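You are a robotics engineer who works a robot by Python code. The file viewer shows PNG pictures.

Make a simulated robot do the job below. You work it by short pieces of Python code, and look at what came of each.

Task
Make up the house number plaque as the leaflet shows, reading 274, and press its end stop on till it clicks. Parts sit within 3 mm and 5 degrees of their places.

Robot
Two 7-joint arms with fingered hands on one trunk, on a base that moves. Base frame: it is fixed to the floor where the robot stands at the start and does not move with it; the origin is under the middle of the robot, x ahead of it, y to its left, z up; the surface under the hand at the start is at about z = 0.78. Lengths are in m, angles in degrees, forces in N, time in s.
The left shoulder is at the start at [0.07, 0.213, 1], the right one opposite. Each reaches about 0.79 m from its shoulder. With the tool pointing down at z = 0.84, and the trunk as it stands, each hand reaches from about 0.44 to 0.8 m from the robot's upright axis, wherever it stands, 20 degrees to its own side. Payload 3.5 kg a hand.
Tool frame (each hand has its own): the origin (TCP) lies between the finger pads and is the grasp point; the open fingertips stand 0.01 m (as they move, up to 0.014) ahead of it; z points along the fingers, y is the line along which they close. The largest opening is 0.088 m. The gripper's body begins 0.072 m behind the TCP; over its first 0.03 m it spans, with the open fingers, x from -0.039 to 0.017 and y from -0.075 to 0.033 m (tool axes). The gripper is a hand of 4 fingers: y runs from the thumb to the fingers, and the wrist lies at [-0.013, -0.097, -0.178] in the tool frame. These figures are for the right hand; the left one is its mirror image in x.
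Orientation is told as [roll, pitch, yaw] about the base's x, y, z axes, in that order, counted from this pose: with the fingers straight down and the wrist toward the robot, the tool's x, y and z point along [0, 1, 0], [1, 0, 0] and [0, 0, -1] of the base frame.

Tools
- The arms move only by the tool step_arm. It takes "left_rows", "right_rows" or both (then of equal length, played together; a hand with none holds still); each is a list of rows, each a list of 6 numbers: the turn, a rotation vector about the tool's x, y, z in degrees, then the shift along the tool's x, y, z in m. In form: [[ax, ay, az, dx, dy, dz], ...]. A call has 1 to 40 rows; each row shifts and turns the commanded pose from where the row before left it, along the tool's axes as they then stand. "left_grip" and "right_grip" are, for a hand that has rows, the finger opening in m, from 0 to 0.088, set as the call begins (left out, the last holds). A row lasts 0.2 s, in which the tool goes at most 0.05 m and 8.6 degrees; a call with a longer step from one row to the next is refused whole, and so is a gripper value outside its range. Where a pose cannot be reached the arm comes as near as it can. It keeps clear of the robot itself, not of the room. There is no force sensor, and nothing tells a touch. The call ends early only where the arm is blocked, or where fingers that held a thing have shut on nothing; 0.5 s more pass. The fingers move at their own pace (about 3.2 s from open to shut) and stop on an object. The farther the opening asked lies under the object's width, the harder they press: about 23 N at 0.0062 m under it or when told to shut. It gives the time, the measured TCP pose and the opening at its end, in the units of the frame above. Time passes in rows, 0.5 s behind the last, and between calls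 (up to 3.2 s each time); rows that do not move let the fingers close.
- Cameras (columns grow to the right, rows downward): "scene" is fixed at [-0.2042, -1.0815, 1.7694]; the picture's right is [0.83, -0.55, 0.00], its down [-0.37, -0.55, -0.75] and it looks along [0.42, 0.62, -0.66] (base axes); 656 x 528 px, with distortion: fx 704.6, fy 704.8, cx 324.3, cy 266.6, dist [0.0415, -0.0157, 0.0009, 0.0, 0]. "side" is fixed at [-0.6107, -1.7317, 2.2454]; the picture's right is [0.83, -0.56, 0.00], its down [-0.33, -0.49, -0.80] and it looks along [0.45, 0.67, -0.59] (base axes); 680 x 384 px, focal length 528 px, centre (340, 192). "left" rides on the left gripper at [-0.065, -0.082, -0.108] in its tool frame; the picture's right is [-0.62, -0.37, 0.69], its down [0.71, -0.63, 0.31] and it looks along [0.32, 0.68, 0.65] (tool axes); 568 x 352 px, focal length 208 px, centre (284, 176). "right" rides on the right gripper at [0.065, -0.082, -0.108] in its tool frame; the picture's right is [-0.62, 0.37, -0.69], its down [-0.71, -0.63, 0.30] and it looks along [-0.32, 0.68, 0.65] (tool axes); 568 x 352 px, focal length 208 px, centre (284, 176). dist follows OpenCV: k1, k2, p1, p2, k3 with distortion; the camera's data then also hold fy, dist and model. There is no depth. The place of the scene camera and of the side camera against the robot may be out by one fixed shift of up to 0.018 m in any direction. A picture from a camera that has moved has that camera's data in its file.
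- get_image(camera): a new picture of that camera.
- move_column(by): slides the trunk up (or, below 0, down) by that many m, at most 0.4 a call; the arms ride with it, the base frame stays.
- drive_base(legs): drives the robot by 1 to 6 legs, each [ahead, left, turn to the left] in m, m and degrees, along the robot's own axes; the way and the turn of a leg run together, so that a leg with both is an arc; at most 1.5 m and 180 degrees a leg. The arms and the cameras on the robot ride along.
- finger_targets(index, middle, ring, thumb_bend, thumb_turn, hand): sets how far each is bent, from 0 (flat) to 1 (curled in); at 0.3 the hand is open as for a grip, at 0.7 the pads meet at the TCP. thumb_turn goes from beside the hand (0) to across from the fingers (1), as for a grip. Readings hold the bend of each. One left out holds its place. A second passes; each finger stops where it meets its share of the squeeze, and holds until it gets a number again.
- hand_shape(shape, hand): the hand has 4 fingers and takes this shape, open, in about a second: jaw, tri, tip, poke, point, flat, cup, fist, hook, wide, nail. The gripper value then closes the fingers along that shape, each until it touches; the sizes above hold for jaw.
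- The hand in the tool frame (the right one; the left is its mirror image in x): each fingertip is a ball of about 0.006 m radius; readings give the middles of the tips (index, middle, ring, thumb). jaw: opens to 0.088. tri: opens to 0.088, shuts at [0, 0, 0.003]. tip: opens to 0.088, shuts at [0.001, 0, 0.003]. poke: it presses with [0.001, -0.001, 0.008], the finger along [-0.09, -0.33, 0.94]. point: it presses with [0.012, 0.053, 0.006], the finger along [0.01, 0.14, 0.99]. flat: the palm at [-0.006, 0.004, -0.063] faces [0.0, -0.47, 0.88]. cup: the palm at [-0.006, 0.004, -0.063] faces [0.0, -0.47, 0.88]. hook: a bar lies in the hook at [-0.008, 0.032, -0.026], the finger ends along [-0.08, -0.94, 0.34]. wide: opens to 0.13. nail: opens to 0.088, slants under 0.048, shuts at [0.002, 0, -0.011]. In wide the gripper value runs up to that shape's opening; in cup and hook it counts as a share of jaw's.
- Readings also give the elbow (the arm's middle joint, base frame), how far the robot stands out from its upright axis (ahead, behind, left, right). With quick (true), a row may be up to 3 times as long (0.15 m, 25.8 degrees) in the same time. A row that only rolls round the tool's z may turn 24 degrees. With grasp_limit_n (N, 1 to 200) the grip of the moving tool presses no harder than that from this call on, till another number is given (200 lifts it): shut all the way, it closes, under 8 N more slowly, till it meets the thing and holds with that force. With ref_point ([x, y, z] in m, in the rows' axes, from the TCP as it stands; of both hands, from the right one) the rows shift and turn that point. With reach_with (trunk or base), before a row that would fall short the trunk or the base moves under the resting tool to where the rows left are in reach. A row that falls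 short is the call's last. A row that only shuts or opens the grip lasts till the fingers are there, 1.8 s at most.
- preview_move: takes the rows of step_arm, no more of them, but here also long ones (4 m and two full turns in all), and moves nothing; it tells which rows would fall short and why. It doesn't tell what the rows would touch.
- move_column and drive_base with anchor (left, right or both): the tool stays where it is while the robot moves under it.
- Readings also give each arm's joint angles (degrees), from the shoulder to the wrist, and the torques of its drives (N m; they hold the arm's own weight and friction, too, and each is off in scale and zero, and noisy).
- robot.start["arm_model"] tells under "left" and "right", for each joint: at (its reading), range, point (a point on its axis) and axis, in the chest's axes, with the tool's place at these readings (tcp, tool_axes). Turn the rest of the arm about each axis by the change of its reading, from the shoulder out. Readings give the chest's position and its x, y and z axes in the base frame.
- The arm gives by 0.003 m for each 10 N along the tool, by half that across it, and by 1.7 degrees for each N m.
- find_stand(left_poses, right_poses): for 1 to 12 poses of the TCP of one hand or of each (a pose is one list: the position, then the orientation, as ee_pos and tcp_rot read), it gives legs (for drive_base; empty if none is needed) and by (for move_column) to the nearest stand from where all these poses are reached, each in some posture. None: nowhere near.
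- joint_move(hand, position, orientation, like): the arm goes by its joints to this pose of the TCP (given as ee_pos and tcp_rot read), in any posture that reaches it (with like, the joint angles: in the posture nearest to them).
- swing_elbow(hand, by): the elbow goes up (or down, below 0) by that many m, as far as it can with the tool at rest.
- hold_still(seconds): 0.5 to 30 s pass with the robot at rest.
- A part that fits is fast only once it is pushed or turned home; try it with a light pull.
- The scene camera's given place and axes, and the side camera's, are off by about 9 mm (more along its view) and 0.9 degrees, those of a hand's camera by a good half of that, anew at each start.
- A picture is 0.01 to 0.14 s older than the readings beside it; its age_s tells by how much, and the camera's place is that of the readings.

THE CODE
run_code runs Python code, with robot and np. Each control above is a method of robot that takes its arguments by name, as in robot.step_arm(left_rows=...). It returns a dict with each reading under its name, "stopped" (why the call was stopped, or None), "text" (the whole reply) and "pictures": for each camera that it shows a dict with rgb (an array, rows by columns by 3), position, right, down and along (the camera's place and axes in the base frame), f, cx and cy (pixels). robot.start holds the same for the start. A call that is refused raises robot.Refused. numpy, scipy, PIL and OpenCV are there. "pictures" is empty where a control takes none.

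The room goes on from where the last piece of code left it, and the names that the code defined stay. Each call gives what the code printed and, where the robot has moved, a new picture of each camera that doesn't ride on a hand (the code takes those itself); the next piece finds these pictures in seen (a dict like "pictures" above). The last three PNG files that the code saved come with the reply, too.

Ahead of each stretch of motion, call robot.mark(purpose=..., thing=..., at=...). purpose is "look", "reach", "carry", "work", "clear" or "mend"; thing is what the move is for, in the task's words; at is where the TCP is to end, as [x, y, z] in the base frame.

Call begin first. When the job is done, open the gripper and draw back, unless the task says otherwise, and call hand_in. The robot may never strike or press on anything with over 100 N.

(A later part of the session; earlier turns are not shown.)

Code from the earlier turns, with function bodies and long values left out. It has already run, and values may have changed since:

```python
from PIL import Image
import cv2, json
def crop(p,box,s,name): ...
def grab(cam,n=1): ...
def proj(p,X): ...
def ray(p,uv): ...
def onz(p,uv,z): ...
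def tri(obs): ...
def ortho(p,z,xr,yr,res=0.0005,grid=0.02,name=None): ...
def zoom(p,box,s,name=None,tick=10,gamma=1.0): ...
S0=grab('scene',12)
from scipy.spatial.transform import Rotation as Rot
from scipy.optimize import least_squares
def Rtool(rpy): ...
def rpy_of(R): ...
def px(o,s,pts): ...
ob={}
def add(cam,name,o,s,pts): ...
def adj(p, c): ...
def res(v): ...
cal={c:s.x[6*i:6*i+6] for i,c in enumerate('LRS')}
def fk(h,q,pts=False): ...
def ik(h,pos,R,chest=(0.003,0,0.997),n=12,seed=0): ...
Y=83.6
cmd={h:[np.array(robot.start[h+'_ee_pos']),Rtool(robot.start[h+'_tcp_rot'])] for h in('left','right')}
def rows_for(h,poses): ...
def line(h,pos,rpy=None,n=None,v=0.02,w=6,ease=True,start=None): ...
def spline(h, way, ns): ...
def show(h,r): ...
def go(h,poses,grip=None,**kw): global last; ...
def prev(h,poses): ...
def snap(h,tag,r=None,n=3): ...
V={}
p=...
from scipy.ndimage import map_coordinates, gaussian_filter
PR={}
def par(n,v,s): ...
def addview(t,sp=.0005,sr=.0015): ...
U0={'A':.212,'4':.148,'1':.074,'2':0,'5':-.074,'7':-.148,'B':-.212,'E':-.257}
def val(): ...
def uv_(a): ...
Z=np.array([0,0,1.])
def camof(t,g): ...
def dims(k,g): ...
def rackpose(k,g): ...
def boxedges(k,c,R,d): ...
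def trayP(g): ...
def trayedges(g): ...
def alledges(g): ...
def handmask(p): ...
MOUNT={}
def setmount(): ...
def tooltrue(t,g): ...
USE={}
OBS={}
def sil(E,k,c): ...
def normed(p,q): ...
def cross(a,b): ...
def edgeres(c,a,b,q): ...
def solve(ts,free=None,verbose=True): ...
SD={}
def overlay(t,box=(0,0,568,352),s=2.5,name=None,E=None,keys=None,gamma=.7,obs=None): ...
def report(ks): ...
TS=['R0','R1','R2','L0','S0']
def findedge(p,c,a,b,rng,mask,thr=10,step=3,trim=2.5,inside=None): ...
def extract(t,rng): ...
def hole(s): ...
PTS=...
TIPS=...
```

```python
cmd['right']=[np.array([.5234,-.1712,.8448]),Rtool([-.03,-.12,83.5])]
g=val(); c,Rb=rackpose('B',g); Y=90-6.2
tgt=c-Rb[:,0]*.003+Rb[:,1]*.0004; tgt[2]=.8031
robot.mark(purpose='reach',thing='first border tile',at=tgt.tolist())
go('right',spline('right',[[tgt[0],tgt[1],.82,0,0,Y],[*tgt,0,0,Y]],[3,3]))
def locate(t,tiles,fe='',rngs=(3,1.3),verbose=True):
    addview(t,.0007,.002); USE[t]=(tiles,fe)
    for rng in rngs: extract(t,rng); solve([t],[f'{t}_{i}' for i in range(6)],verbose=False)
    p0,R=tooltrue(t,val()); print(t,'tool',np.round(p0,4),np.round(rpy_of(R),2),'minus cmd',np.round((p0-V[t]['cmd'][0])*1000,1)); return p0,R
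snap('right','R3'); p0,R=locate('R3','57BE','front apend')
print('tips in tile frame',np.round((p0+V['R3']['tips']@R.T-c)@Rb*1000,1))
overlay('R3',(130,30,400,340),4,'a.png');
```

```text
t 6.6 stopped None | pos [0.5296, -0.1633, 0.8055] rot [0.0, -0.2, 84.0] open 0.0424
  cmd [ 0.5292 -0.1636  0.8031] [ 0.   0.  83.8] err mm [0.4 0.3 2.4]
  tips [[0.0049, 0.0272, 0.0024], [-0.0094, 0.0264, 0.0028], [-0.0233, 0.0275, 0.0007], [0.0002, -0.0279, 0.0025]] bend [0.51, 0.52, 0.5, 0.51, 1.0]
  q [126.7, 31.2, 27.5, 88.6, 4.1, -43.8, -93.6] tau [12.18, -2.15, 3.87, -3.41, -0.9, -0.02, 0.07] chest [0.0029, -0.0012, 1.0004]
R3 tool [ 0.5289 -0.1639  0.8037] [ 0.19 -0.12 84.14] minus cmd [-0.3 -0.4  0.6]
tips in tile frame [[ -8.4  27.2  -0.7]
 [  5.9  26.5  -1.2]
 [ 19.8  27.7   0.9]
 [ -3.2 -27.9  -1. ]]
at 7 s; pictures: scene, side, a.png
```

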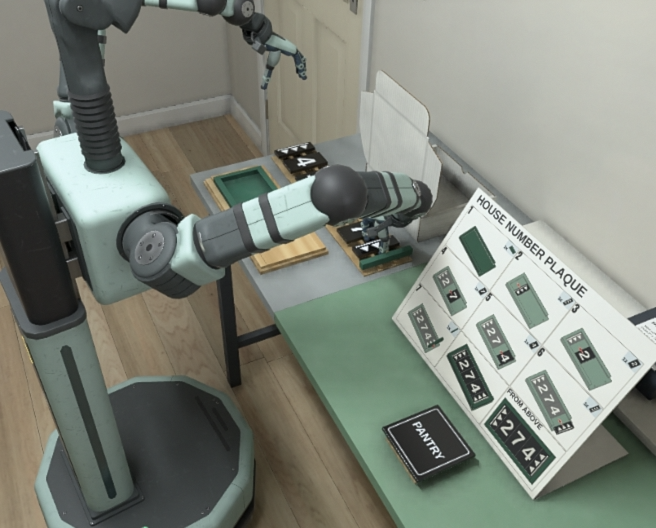

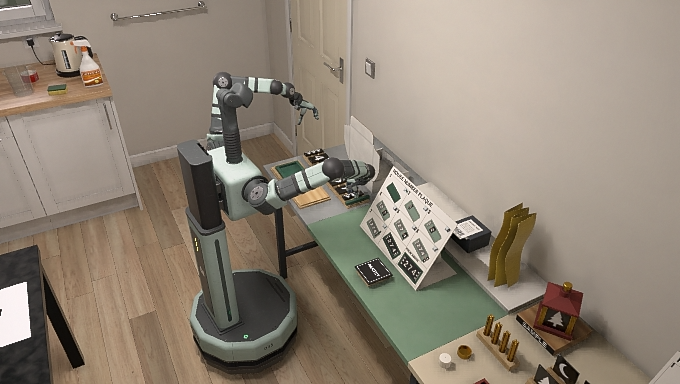

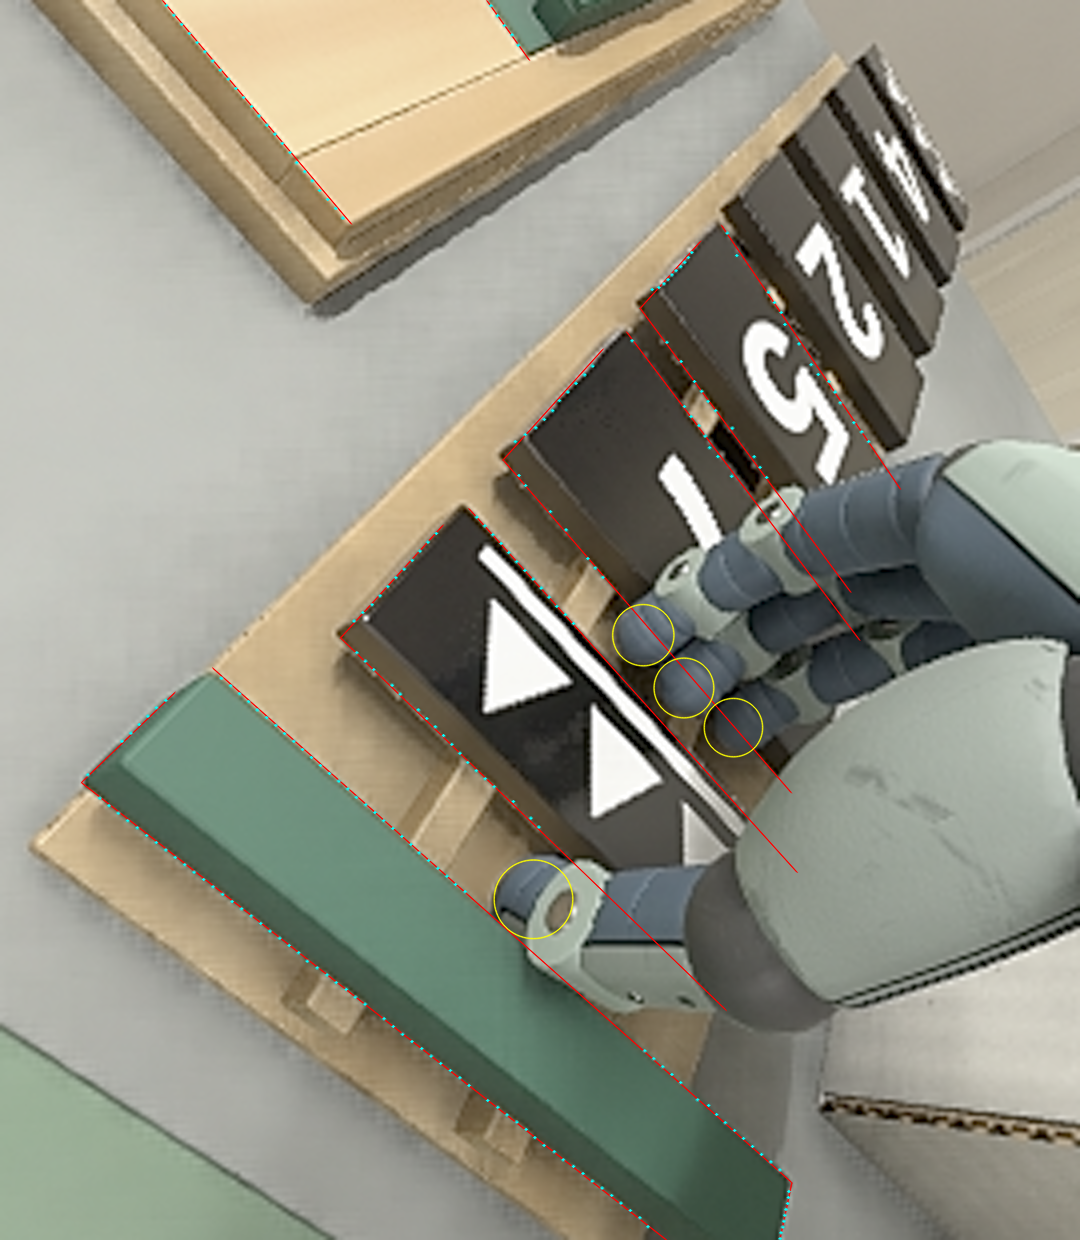

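```python
def hold(h,n): return [(cmd[h][0].copy(),cmd[h][1].copy())]*n
ps=line('right',cmd['right'][0]-Z*.0011,n=1)
go('right',ps+ps*4,grip=0.0,grasp_limit_n=10)
snap('right','R4'); p0,R=locate('R4','57E','front apend')
print('tips in tile frame',np.round((p0+V['R4']['tips']@R.T-c)@Rb*1000,1))
overlay('R4',(130,30,400,340),4,'a.png',keys=list(OBS['R3']));
```

```text
t 8.0 stopped None | pos [0.5295, -0.1628, 0.8033] rot [0.1, 0.0, 83.9] open 0.0265
  cmd [ 0.5292 -0.1636  0.802 ] [ 0.   0.  83.8] err mm [0.3 0.8 1.3]
  tips [[0.0053, 0.0182, 0.0027], [-0.0088, 0.0191, 0.0025], [-0.0234, 0.0175, 0.0005], [0.0007, -0.0201, 0.0033]] bend [0.59, 0.59, 0.6, 0.58, 1.0]
  q [126.5, 31.1, 27.5, 88.6, 4.1, -43.7, -93.6] tau [13.0, -2.24, 4.48, -3.67, -1.07, 0.01, 0.12] chest [0.0032, -0.0012, 1.0003]
R4 tool [ 0.5292 -0.1638  0.8017] [3.300e-01 3.000e-02 8.411e+01] minus cmd [-0.  -0.2 -0.3]
tips in tile frame [[ -8.5  18.4  -3.1]
 [  5.6  19.4  -3. ]
 [ 20.2  17.9  -1.1]
 [ -3.6 -19.9  -3.7]]
at 8 s; pictures: scene, side, a.png
```

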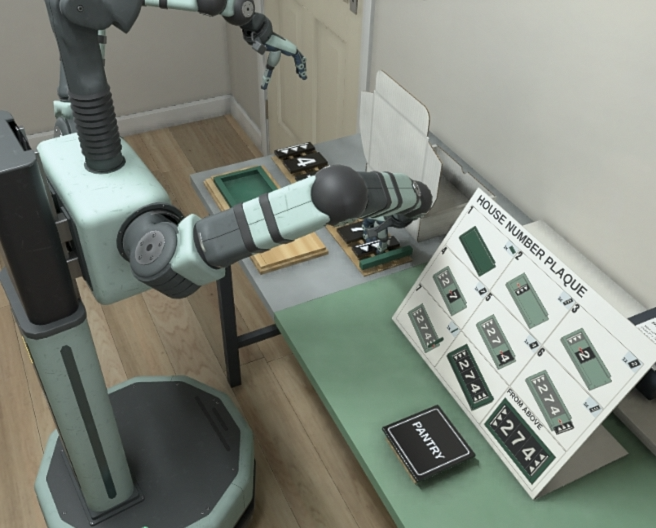

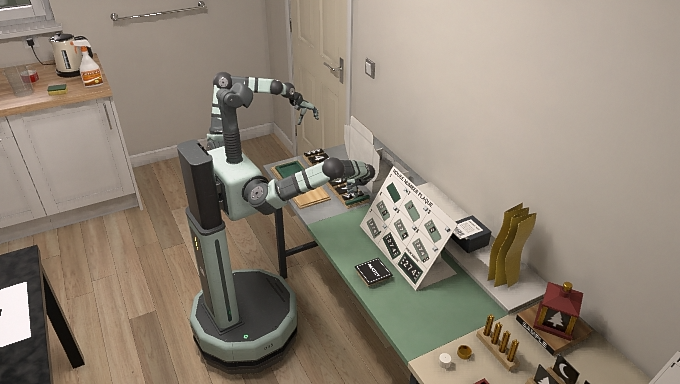

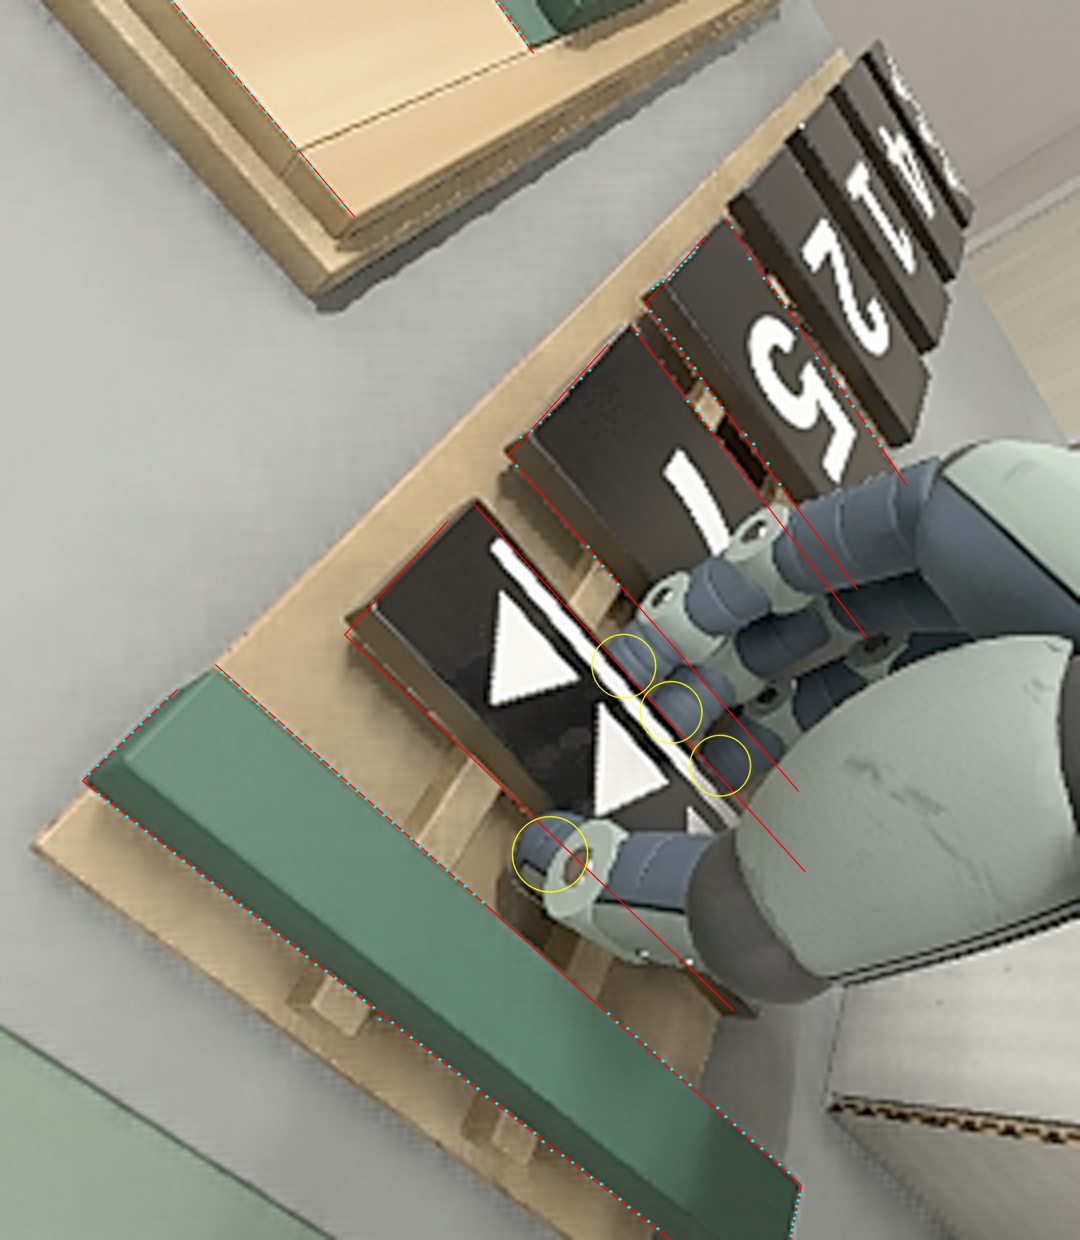

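```python
TEX={}
def maketex(k,t,pose=None):
    g=val(); c,R=pose or rackpose(k,g); L_,W_,_=dims(k,g); cam=camof(t,g); res=.0002
    a=np.arange(-L_/2+.002,L_/2-.002,res); b=np.arange(-W_/2+.0012,W_/2-.0012,res); A,B=np.meshgrid(a,b)
    uv=proj(cam,c+A[...,None]*R[:,0]+B[...,None]*R[:,1]).astype(np.float32)
    im=gaussian_filter(cv2.remap(V[t]['rgb'].astype(np.float32),uv[...,0],uv[...,1],cv2.INTER_CUBIC).mean(2),2.5)
    hm=cv2.remap(handmask(V[t]),uv[...,0],uv[...,1],cv2.INTER_NEAREST,borderValue=1)
    th=(np.median(im[(hm==0)&(im<120)])+np.median(im[(hm==0)&(im>170)]))/2; cs,_=cv2.findContours((im>th).astype(np.uint8),cv2.RETR_LIST,cv2.CHAIN_APPROX_NONE)
    gy,gx=np.gradient(gaussian_filter(im,2)); P_=[];N=[]
    for cc in cs:
        for x,y in cc[::8,0]:
            n=np.array([gx[y,x],gy[y,x],0])
            if hm[y,x]==0 and np.linalg.norm(n)>3 and 1<x<len(a)-2 and 1<y<len(b)-2: n/=np.linalg.norm(n); P_.append(np.array([a[x],b[y],0])-n*res/2);N.append(n)
    TEX[k]=(np.array(P_),np.array(N)); return len(P_)
def track(t,k,c,R,rngs=(3,2,1.2),sides=(0,1,2,3),name=None,box=(130,100,400,340),vmax=1,mask=None):
    g=val(); cam=camof(t,g); p=V[t]; m=handmask(p); d=dims(k,g); gray=gaussian_filter(p['rgb'].mean(2),.5).astype(np.float32)
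    if mask is not None: m=m|mask
    for it,rng in enumerate(rngs):
        E=boxedges(k,c,R,d); eo={e:q for e in sil(E,k,cam) if e[2] in sides for q in [findedge(p,cam,*E[e][:2],rng,m,inside=None if k=='E' else c-R[:,2]*.004)] if len(q)}
        if k in TEX:
            P_,N=TEX[k]; q=proj(cam,c+P_@R.T); tg=proj(cam,c+(P_+np.cross(N,Z)*1e-4)@R.T)-q; n=np.c_[-tg[:,1],tg[:,0]]; n/=np.linalg.norm(n,axis=1)[:,None]
            n*=np.sign(((proj(cam,c+(P_+N*1e-4)@R.T)-q)*n).sum(1))[:,None]
            s=np.arange(-rng-.5,rng+.51,.1); W=(q[:,None]+s[None,:,None]*n[:,None]).astype(np.float32); pf=cv2.remap(gray,W[...,0],W[...,1],cv2.INTER_CUBIC)
            gr=gaussian_filter(pf[:,10:]-pf[:,:-10],(0,2)); i=gr.argmax(1); ss=s[5:-5]
            ok=(gr.max(1)>35)&(i>0)&(i<len(ss)-1)&(m[np.clip(q[:,1].astype(int),0,351),np.clip(q[:,0].astype(int),0,567)]==0)&(abs(P_[:,0])<vmax)
            Q=(q+ss[i][:,None]*n)[ok]; n=n[ok]; Pk=P_[ok]
        def f(x):
            c2=c+x[:3]*.001; R2=R@Rot.from_rotvec(x[3:6],degrees=True).as_matrix(); E=boxedges(k,c2,R2,d)
            r=[edgeres(cam,*E[e][:2],q)/.5 for e,q in eo.items()]
            if k in TEX: r.append((((proj(cam,c2+Pk@R2.T)-Q)*n).sum(1)+x[6])/.35)
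            return np.concatenate(r+[x/np.array([2,2,2,2,2,2,.3])])
        s_=least_squares(f,np.zeros(7),loss='cauchy'); c=c+s_.x[:3]*.001; R=R@Rot.from_rotvec(s_.x[3:6],degrees=True).as_matrix()
    sd=np.sqrt(np.diag(np.linalg.inv(s_.jac.T@s_.jac)))
    if name:
        E=boxedges(k,c,R,d); EE=alledges(g); ob_=dict(OBS.get(t,{})); EE.update(E); ob_.update(eo)
        if k in TEX and eo: e0=list(eo)[0]; ob_[e0]=np.vstack([ob_[e0],proj(cam,c+Pk@R.T)])
        overlay(t,box,min(5,1300/(box[2]-box[0])),name,E=EE,keys=list(ob_)+[(k,'t',i) for i in range(4)],obs=ob_)
    print(t,k,'centre',np.round(c,4),'euler',np.round(Rot.from_matrix(R).as_euler('xyz',degrees=True),2),'sd',np.round(sd[:6],2),'rms',np.round(np.median(abs(s_.fun)),2),len(s_.fun))
    return c,R
print([maketex(k,'R1') for k in 'B72'],maketex('4','L0'))
c3,R3_=track('R3','B',*rackpose('B',val()))
c2,R2_=track('R2','B',*rackpose('B',val()))
c4,R4_=track('R4','B',*rackpose('B',val()),name='a.png')
print('tips in tile frame',np.round((p0+V['R4']['tips']@R.T-c4)@R4_*1000,1))
```

```text
[206, 95, 121] 118
R3 B centre [ 0.5314 -0.1635  0.8022] euler [ 0.13 -0.25 -5.87] sd [0.23 0.24 0.33 0.6  0.41 0.33] rms 0.51 162
R2 B centre [ 0.5324 -0.1629  0.8007] euler [ 0.03 -1.39 -7.  ] sd [0.26 0.28 0.5  0.73 0.55 0.35] rms 0.57 239
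R4 B centre [ 0.532  -0.1633  0.8015] euler [ 1.17 -1.13 -8.91] sd [0.19 0.26 0.32 0.86 0.53 0.41] rms 0.59 109
tips in tile frame [[ -9.   16.9  -2.7]
 [  5.   18.6  -2.9]
 [ 19.7  17.8  -1.2]
 [ -2.4 -21.1  -2.6]]
at 8 s; pictures: a.png
```

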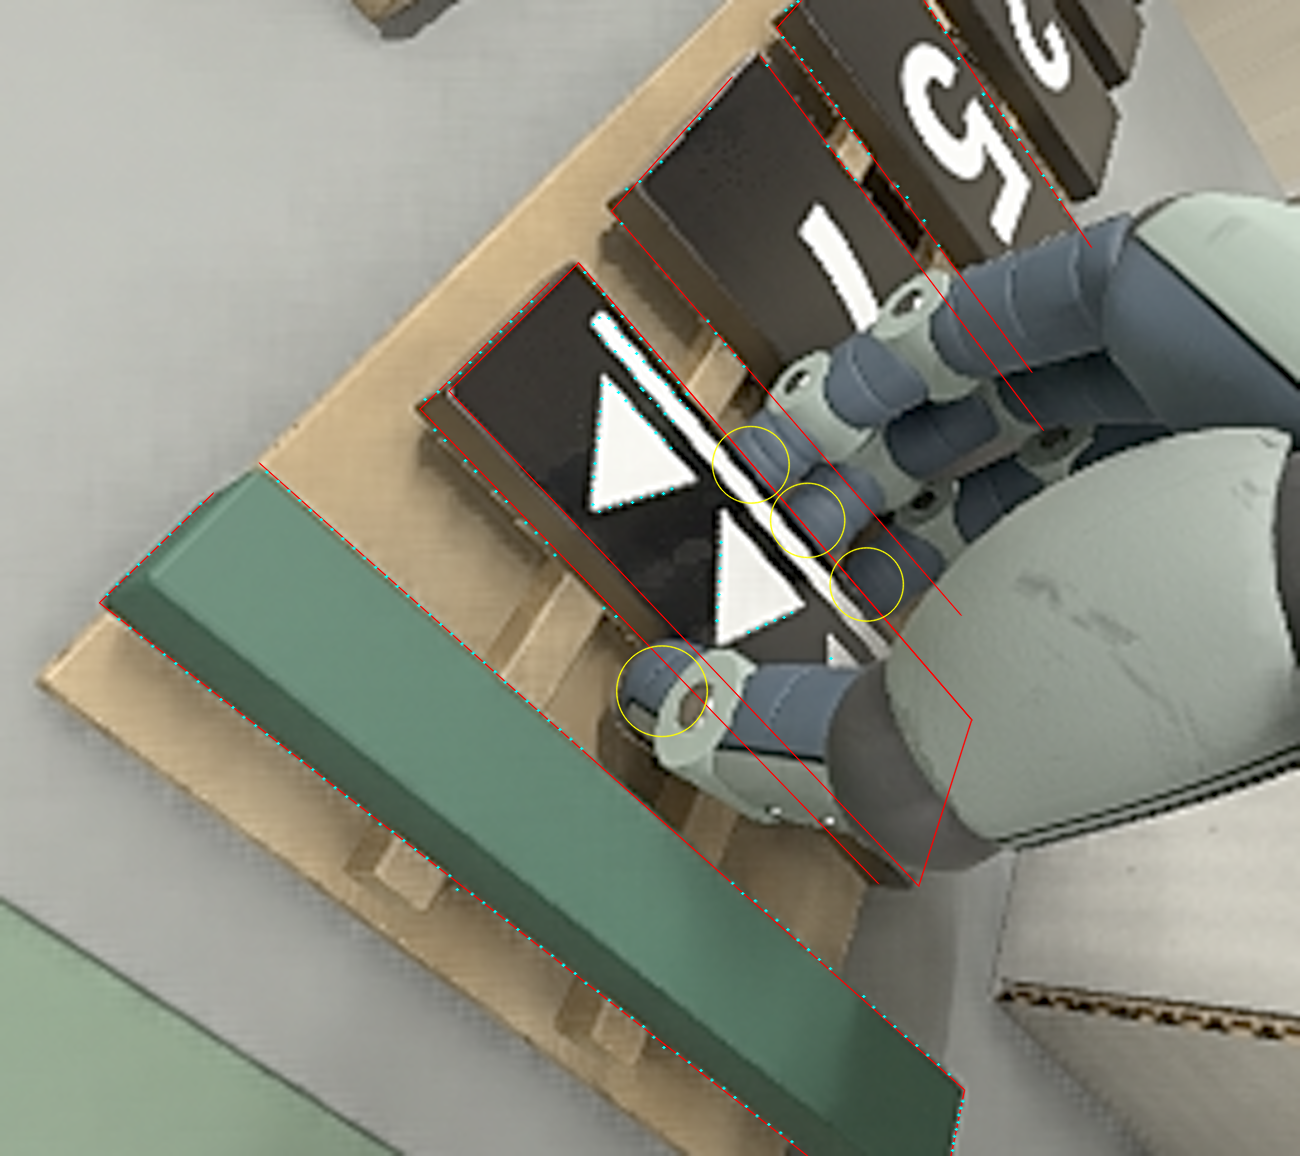

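```python
import inspect
def track(t,k,c,R,rngs=(3,2,1.2),sides=(0,1,2,3),name=None,box=(130,100,400,340),vmax=1,mask=None,sig=(3,3,2,2,2,4),dmask=None):
    g=val(); cam=camof(t,g); p=V[t]; m=handmask(p); d=dims(k,g); gray=gaussian_filter(p['rgb'].mean(2),.5).astype(np.float32)
    if mask is not None: m=m|mask
    c0,R0_=c,R; x=np.zeros(7); pose=lambda x:(c0+x[:3]*.001,R0_@Rot.from_rotvec(x[3:6],degrees=True).as_matrix())
    for it,rng in enumerate(rngs):
        E=boxedges(k,c,R,d); eo={e:q for e in sil(E,k,cam) if e[2] in sides for q in [findedge(p,cam,*E[e][:2],rng,m,inside=None if k=='E' else c-R[:,2]*.004)] if len(q)}
        if k in TEX:
            P_,N=TEX[k]; q=proj(cam,c+P_@R.T); tg=proj(cam,c+(P_+np.cross(N,Z)*1e-4)@R.T)-q; n=np.c_[-tg[:,1],tg[:,0]]; n/=np.linalg.norm(n,axis=1)[:,None]
            n*=np.sign(((proj(cam,c+(P_+N*1e-4)@R.T)-q)*n).sum(1))[:,None]
            s=np.arange(-rng-.5,rng+.51,.1); W=(q[:,None]+s[None,:,None]*n[:,None]).astype(np.float32); pf=cv2.remap(gray,W[...,0],W[...,1],cv2.INTER_CUBIC)
            gr=gaussian_filter(pf[:,10:]-pf[:,:-10],(0,2)); i=gr.argmax(1); ss=s[5:-5]
            ok=(gr.max(1)>35)&(i>0)&(i<len(ss)-1)&(m[np.clip(q[:,1].astype(int),0,351),np.clip(q[:,0].astype(int),0,567)]==0)&(abs(P_[:,0])<vmax)
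            Q=(q+ss[i][:,None]*n)[ok]; n=n[ok]; Pk=P_[ok]
        def f(x):
            c2,R2=pose(x); E=boxedges(k,c2,R2,d)
            r=[edgeres(cam,*E[e][:2],q)/.6 for e,q in eo.items()]
            if k in TEX: r.append((((proj(cam,c2+Pk@R2.T)-Q)*n).sum(1)+x[6])/.5)
            e=np.concatenate(r); return np.r_[np.sign(e)*np.sqrt(np.log1p(e*e)),x/np.r_[sig,.3]]
        s_=least_squares(f,x); x=s_.x; c,R=pose(x)
    sd=np.sqrt(np.diag(np.linalg.inv(s_.jac.T@s_.jac)))
    if name:
        E=boxedges(k,c,R,d); EE=alledges(g); ob_=dict(OBS.get(t,{})); EE.update(E); ob_.update(eo)
        if k in TEX and eo: e0=list(eo)[0]; ob_[e0]=np.vstack([ob_[e0],proj(cam,c+Pk@R.T)])
        overlay(t,box,min(5,1300/(box[2]-box[0])),name,E=EE,keys=list(ob_),obs=ob_)
    print(t,k,'centre',np.round(c,4),'euler',np.round(Rot.from_matrix(R).as_euler('xyz',degrees=True),2),'d',np.round(x,2),'sd',np.round(sd[:6],2),'med',np.round(np.median(abs(s_.fun)),2),len(s_.fun))
    return c,R
FLAT=(3,3,.1,.1,.1,4)
def inhand(t,c,R):
    p0,Rt=tooltrue(t,val()); return Rt.T@(c-p0),Rt.T@R
def fromhand(t,ih):
    p0,Rt=tooltrue(t,val()); return p0+Rt@ih[0],Rt@ih[1]
def trayR(): u,v=uv_(val()['fa']); return np.stack([v,u,Z],1)
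def toolfor(ih,c,R=None):
    R=trayR() if R is None else R; Rt=R@ih[1].T; return c-Rt@ih[0],Rt
def intray(X): return np.round((np.asarray(X)-trayP(val())(0,0))@trayR()*1000,1)
TS+=['R3']; solve(TS); report('rx ry ra zt fx fy fa zf FH TL BW'.split())
maketex('B','R1'); locate('R4','57E','front apend')
c4,R4_=track('R4','B',*rackpose('B',val()),sig=FLAT); ih=inhand('R4',c4,R4_); maketex('B','R4',(c4,R4_))
T=trayP(val()); pt,Rt=toolfor(ih,T(-.014,0,.008+.004)); e=rpy_of(Rt); print(pt,e)
robot.mark(purpose='carry',thing='first border tile',at=pt.tolist())
p_=cmd['right'][0]; mid=(p_+pt)/2
path=spline('right',[[p_[0],p_[1],.818,0,0,Y],[mid[0],mid[1],.842,0,0,(Y+e[2])/2],[pt[0]+.008,pt[1]-.006,.824,0,0,e[2]],[*pt,0,0,e[2]]],[3,6,6,3])
go('right',path)
snap('right','R5'); zoom(V['R5'],(0,0,568,352),2.5,'a.png',tick=20,gamma=.8);
```

```text
cost 173.4 2379
rx=0.5547(0.0009), ry=0.0432(0.0007), ra=-6.2454(0.2088), zt=0.8023(0.0009), fx=0.3754(0.0009), fy=-0.0144(0.0008), fa=-6.0775(0.2006), zf=0.7977(0.0009), FH=0.0121(0.0002), TL=0.1006(0.0002), BW=0.0296(0.0002)
R4 tool [ 0.5286 -0.1636  0.8019] [2.50e-01 1.00e-02 8.41e+01] minus cmd [-0.6 -0.  -0.1]
R4 B centre [ 0.5308 -0.1635  0.8023] euler [ 0.01  0.01 -8.05] d [-0.99  0.59  0.02  0.01  0.01 -1.74  0.02] sd [0.1  0.18 0.1  0.1  0.1  0.31] med 0.5 105
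[ 0.37170433 -0.02842025  0.80932425] [2.45665090e-01 1.78588447e-02 8.60774648e+01]
t 11.9 stopped None | pos [0.3714, -0.0277, 0.8108] rot [0.0, 0.1, 85.9] open 0.0251
  cmd [ 0.3717 -0.0284  0.8093] [ 0.    0.   86.08] err mm [-0.3  0.7  1.5]
  tips [[0.0057, 0.0184, 0.0035], [-0.0084, 0.0187, 0.0026], [-0.0234, 0.0175, 0.0005], [0.0001, -0.0201, 0.0019]] bend [0.59, 0.59, 0.6, 0.57, 1.0]
  q [136.4, 25.6, 38.0, 126.4, 7.1, -13.0, -76.4] tau [10.28, 0.07, 3.98, -2.51, -1.17, 0.1, 0.09] chest [0.0029, -0.0007, 0.9999]
at 12 s; pictures: scene, side, a.png
```

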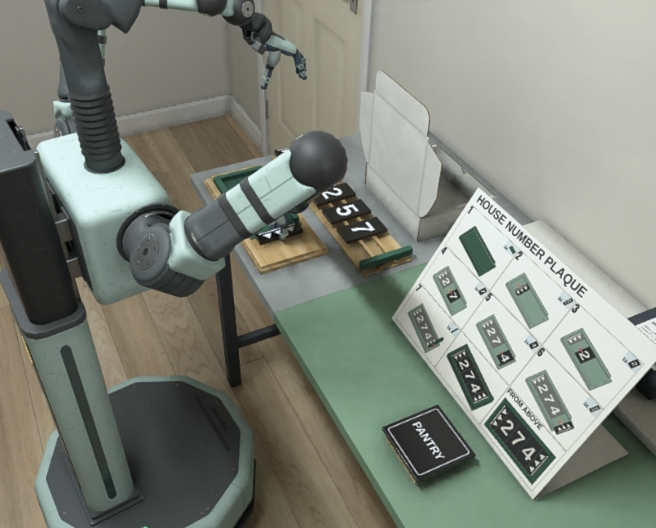

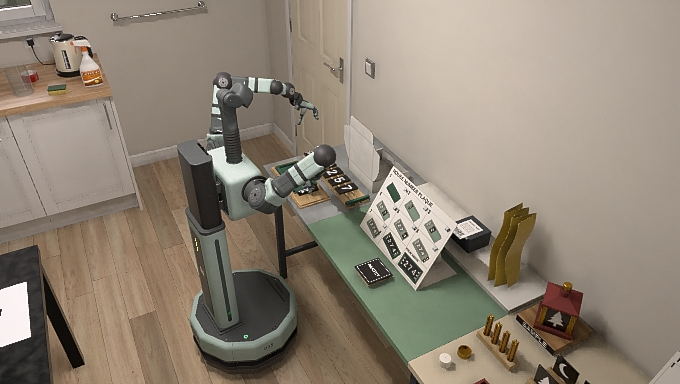

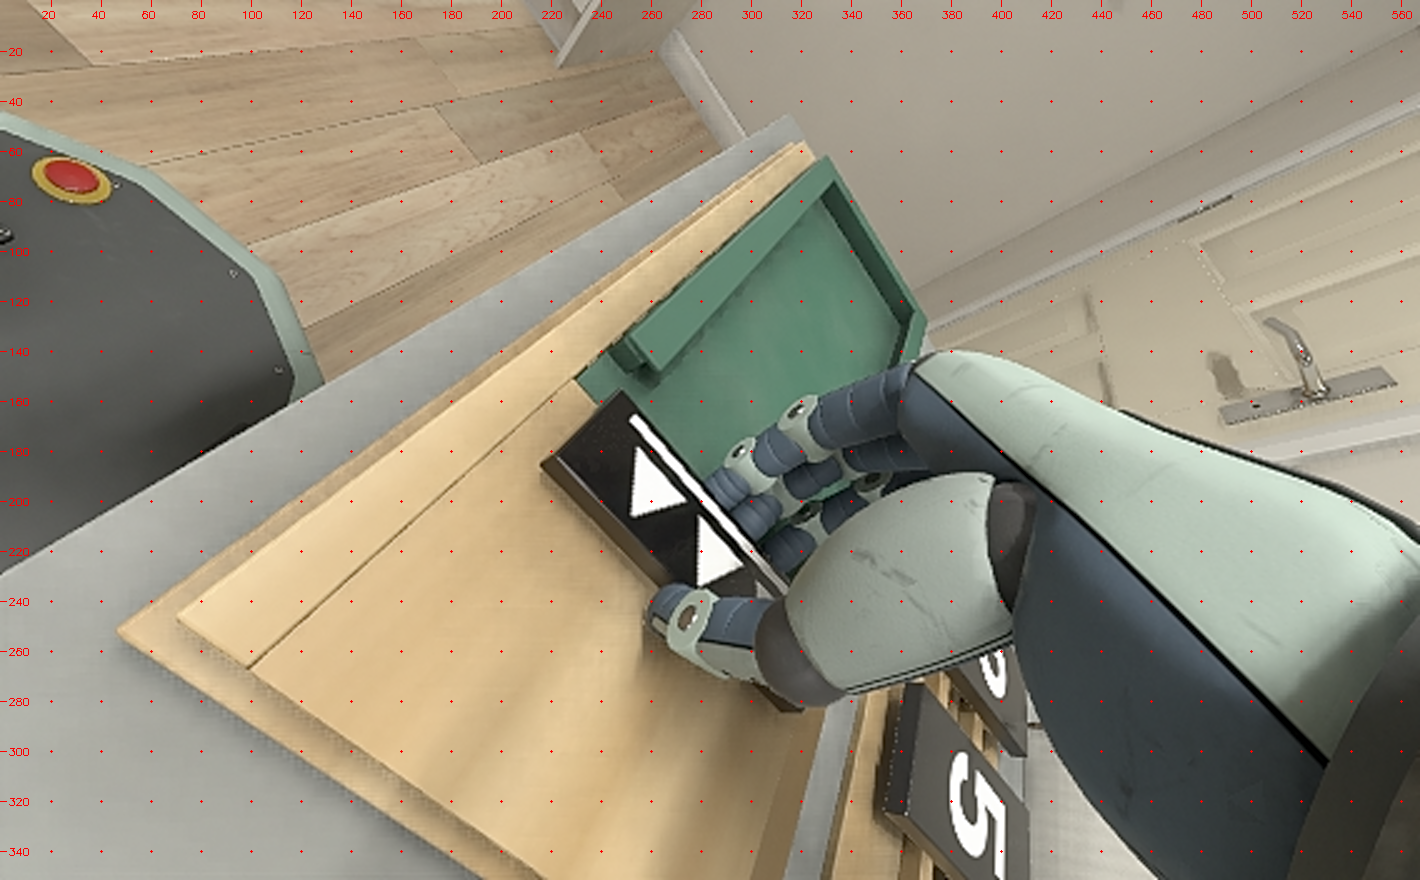

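```python
def tilemask(t,k,c,R,grow=7):
    cam=camof(t,val()); E=boxedges(k,c,R,dims(k,val())); q=proj(cam,np.array([e[0] for e in E.values()])); m=np.zeros((352,568),np.uint8)
    cv2.fillConvexPoly(m,cv2.convexHull(q.astype(np.int32)),1); return cv2.dilate(m,np.ones((grow,grow),np.uint8))
V['R5']['extramask']=tilemask('R5','B',*fromhand('R5',ih))
locate('R5','','front lipinn lipoutn lipendn siden wallfootn apend endin endout endfoot lipinf lipoutf')
TS+=['R5']; solve(TS); extract('R5',1.3); solve(TS); report([k for k in PR if k[0] in 'FfLHzr' and '_' not in k])
p0,R=tooltrue('R5',val()); print(p0,rpy_of(R),intray(p0+V['R5']['tips']@R.T))
c5,R5_=track('R5','B',*fromhand('R5',ih),name='a.png',box=(60,40,400,340)); print(intray(c5))
zoom(V['R5'],(210,115,290,195),14,'b.png',tick=5,gamma=.7)
overlay('R5',(210,115,290,195),14,'c.png',keys=[('F',n) for n in 'front lipinn lipoutn lipendn siden wallfootn wallvn lipinbn'.split()]);
```

```text
R5 tool [ 0.3713 -0.0272  0.8094] [ 0.21  0.27 85.87] minus cmd [-0.4  1.2  0. ]
cost 190.1 2573
cost 194.6 2579
right0=-0.0025(0.0005), right1=-0.0021(0.0005), right2=0.0045(0.0009), right3=-0.0022(0.0021), right4=-0.0097(0.0015), right5=-0.0040(0.0020), rx=0.5545(0.0008), ry=0.0435(0.0006), ra=-6.2149(0.1729), zt=0.8022(0.0009), ze=0.8088(0.0009), fx=0.3753(0.0007), fy=-0.0144(0.0007), fa=-6.1384(0.1556), zf=0.7979(0.0008), FH=0.0120(0.0001), FO=0.0604(0.0002), FI=0.0468(0.0002), FW=0.0510(0.0020), FM=0.0163(0.0002), FL=0.2409(0.0006), FE=0.0120(0.0006), LT=0.0030(0.0020), HU=0.0079(0.0003), HV=0.0299(0.0002)
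[ 0.37127165 -0.02726143  0.80967009] [ 0.18426378  0.24525516 85.93259112] [[ -9.    4.9   8.2]
 [  5.1   5.7   9.1]
 [ 20.2   5.1  11.1]
 [ -2.  -33.3  10. ]]
R5 B centre [ 0.3738 -0.0273  0.81  ] euler [-0.3  -0.96 -5.69] d [ 0.31 -0.19 -0.13 -0.07 -0.89  0.53  0.08] sd [0.23 0.3  0.38 0.8  0.59 0.42] med 0.48 115
[ -0.1 -13.   12.1]
at 12 s; pictures: a.png, b.png, c.png
```

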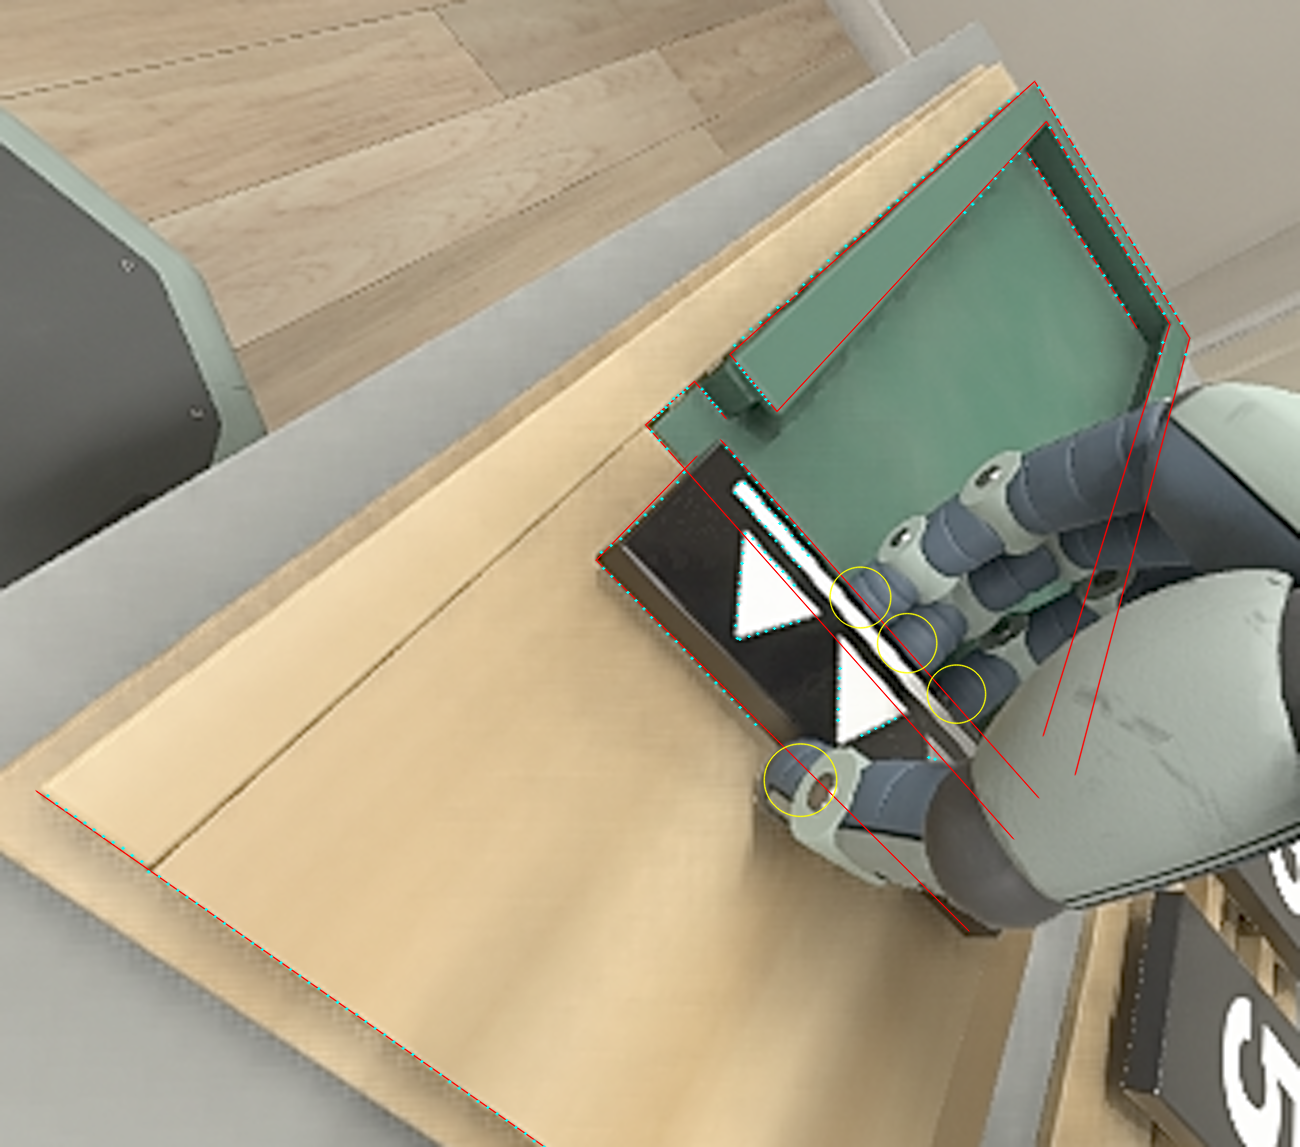

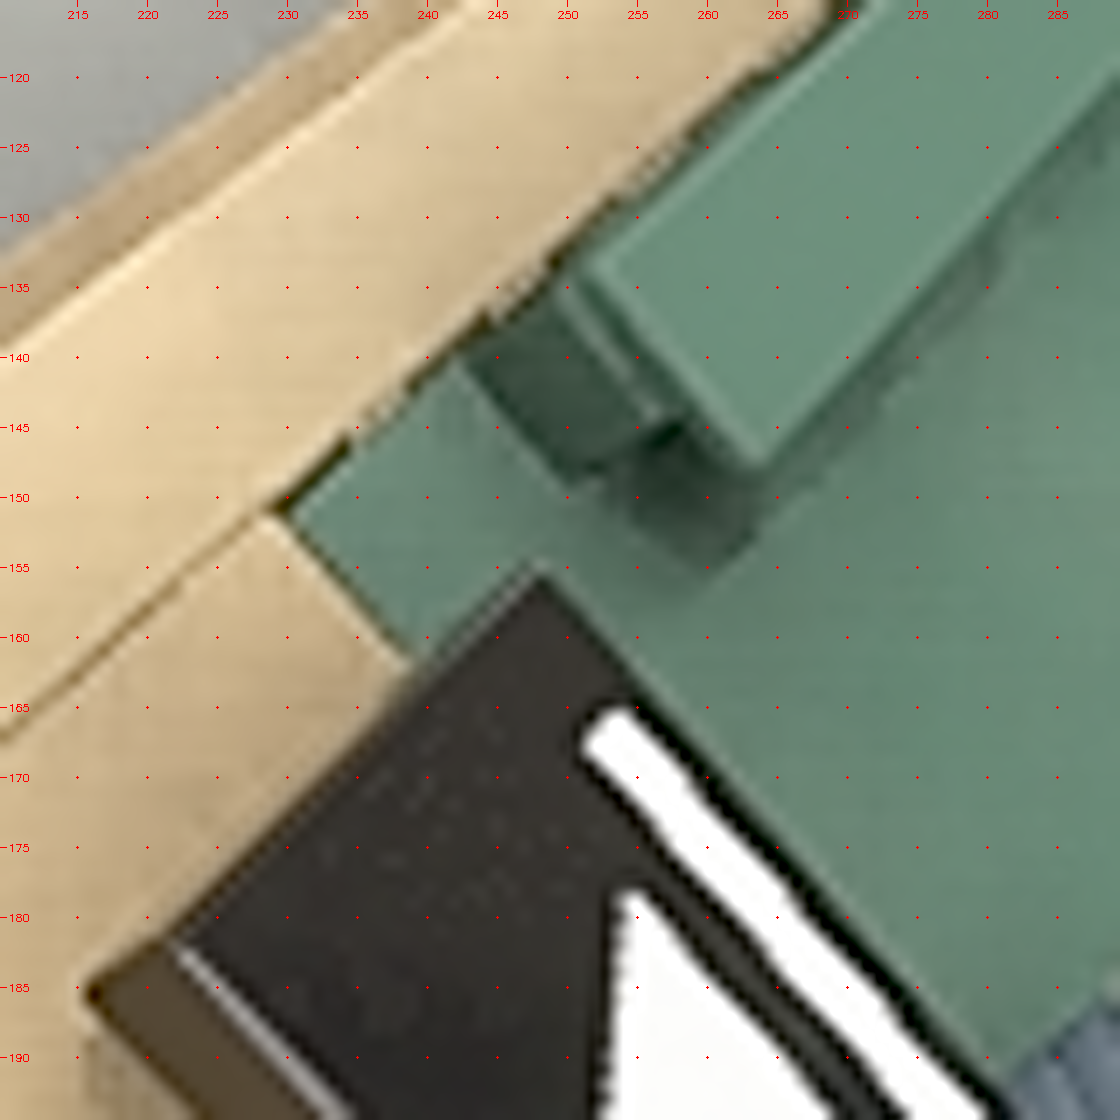

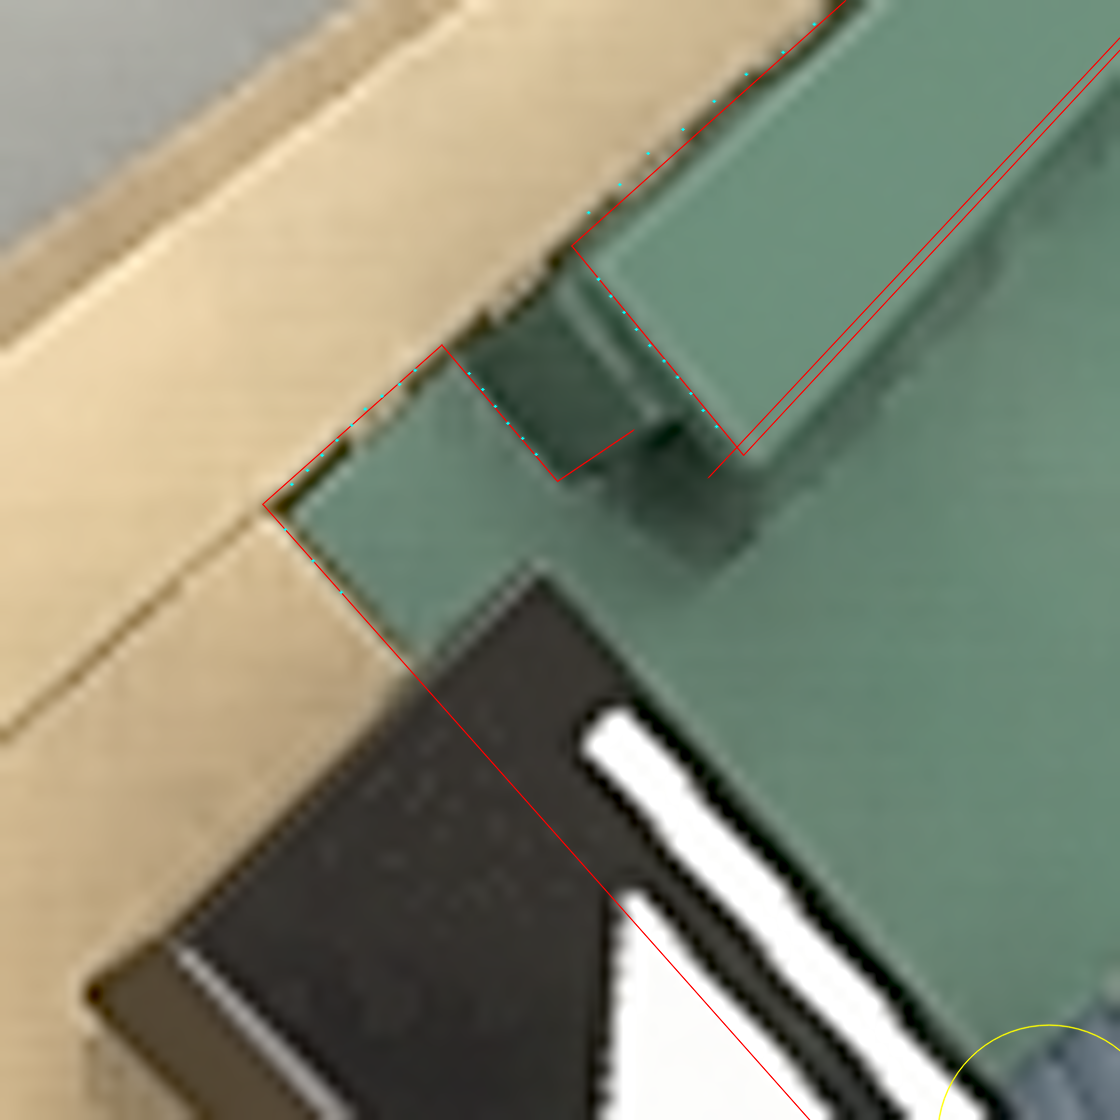

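```python
TR=trayR(); vv,uu=TR[:,0],TR[:,1]
def rel(h,dv=0,du=0,dz=0,dyaw=0,rot=None):
    R=cmd[h][1]
    if rot is not None: R=Rot.from_rotvec(TR@np.array(rot),degrees=True).as_matrix()@R
    return cmd[h][0]+(vv*dv+uu*du+Z*dz)*.001, Rot.from_euler('z',dyaw,degrees=True).as_matrix()@R
robot.mark(purpose='carry',thing='first border tile',at=rel('right',.7,10,-3.7)[0].tolist())
go('right',[rel('right',.4,5,-1.5,-.1),rel('right',.7,9,-2.8,-.2),rel('right',.7,10,-3.7,-.2)])
FE='front lipinn lipoutn lipendn siden wallfootn apend endin endout endfoot lipinf lipoutf'
def check(h,t,k,ih,fe=FE,tiles='',box=(180,100,340,300),**kw):
    snap(h,t); V[t]['extramask']=tilemask(t,k,*fromhand(t,ih)); p0,R=locate(t,tiles,fe)
    print('tips',intray(p0+V[t]['tips']@R.T).tolist())
    c,Rk=track(t,k,*fromhand(t,ih),name='a.png',box=box,**kw); E=boxedges(k,c,Rk,dims(k,val()))
    print('centre',intray(c),'rot in tray',np.round(Rot.from_matrix(trayR().T@Rk).as_euler('xyz',degrees=True),2),'corners',intray([E[(k,'t',i)][0] for i in range(4)]).tolist()); return c,Rk
c6,R6_=check('right','R6','B',ih)
zoom(V['R6'],(210,125,290,205),14,'b.png',tick=5,gamma=.7);
```

```text
t 12.8 stopped None | pos [0.3735, -0.017, 0.8085] rot [0.1, 0.1, 85.9] open 0.0252
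  cmd [ 0.3735 -0.0186  0.8056] [ 0.    0.   85.88] err mm [0.  1.6 2.9]
  tips [[0.0049, 0.0171, 0.003], [-0.0084, 0.0187, 0.0026], [-0.0234, 0.0175, 0.0005], [-0.0009, -0.021, 0.0023]] bend [0.6, 0.6, 0.6, 0.57, 1.0]
  q [135.3, 23.7, 39.0, 125.3, 6.8, -12.2, -75.2] tau [9.37, -0.85, 3.56, -2.85, -0.89, 0.19, 0.12] chest [0.0024, -0.0009, 1.0]
R6 tool [ 0.3725 -0.0165  0.8074] [ 0.2   0.11 85.81] minus cmd [-1.   2.   1.8]
tips [[-8.0, 14.5, 6.5], [5.2, 16.5, 6.9], [20.2, 15.8, 8.9], [-0.9, -23.4, 7.3]]
R6 B centre [ 0.3749 -0.0174  0.8079] euler [-0.21 -0.03 -4.8 ] d [ 0.21 -0.95  0.09 -0.12  0.01  1.54  0.14] sd [0.23 0.3  0.38 0.81 0.58 0.41] med 0.5 109
centre [-0.1 -3.  10. ] rot in tray [-0.21 -0.03  1.34] corners [[49.8, 13.0, 10.0], [50.5, -16.7, 10.1], [-50.0, -19.0, 10.1], [-50.7, 10.6, 9.9]]
at 13 s; pictures: scene, side, a.png, b.png
```

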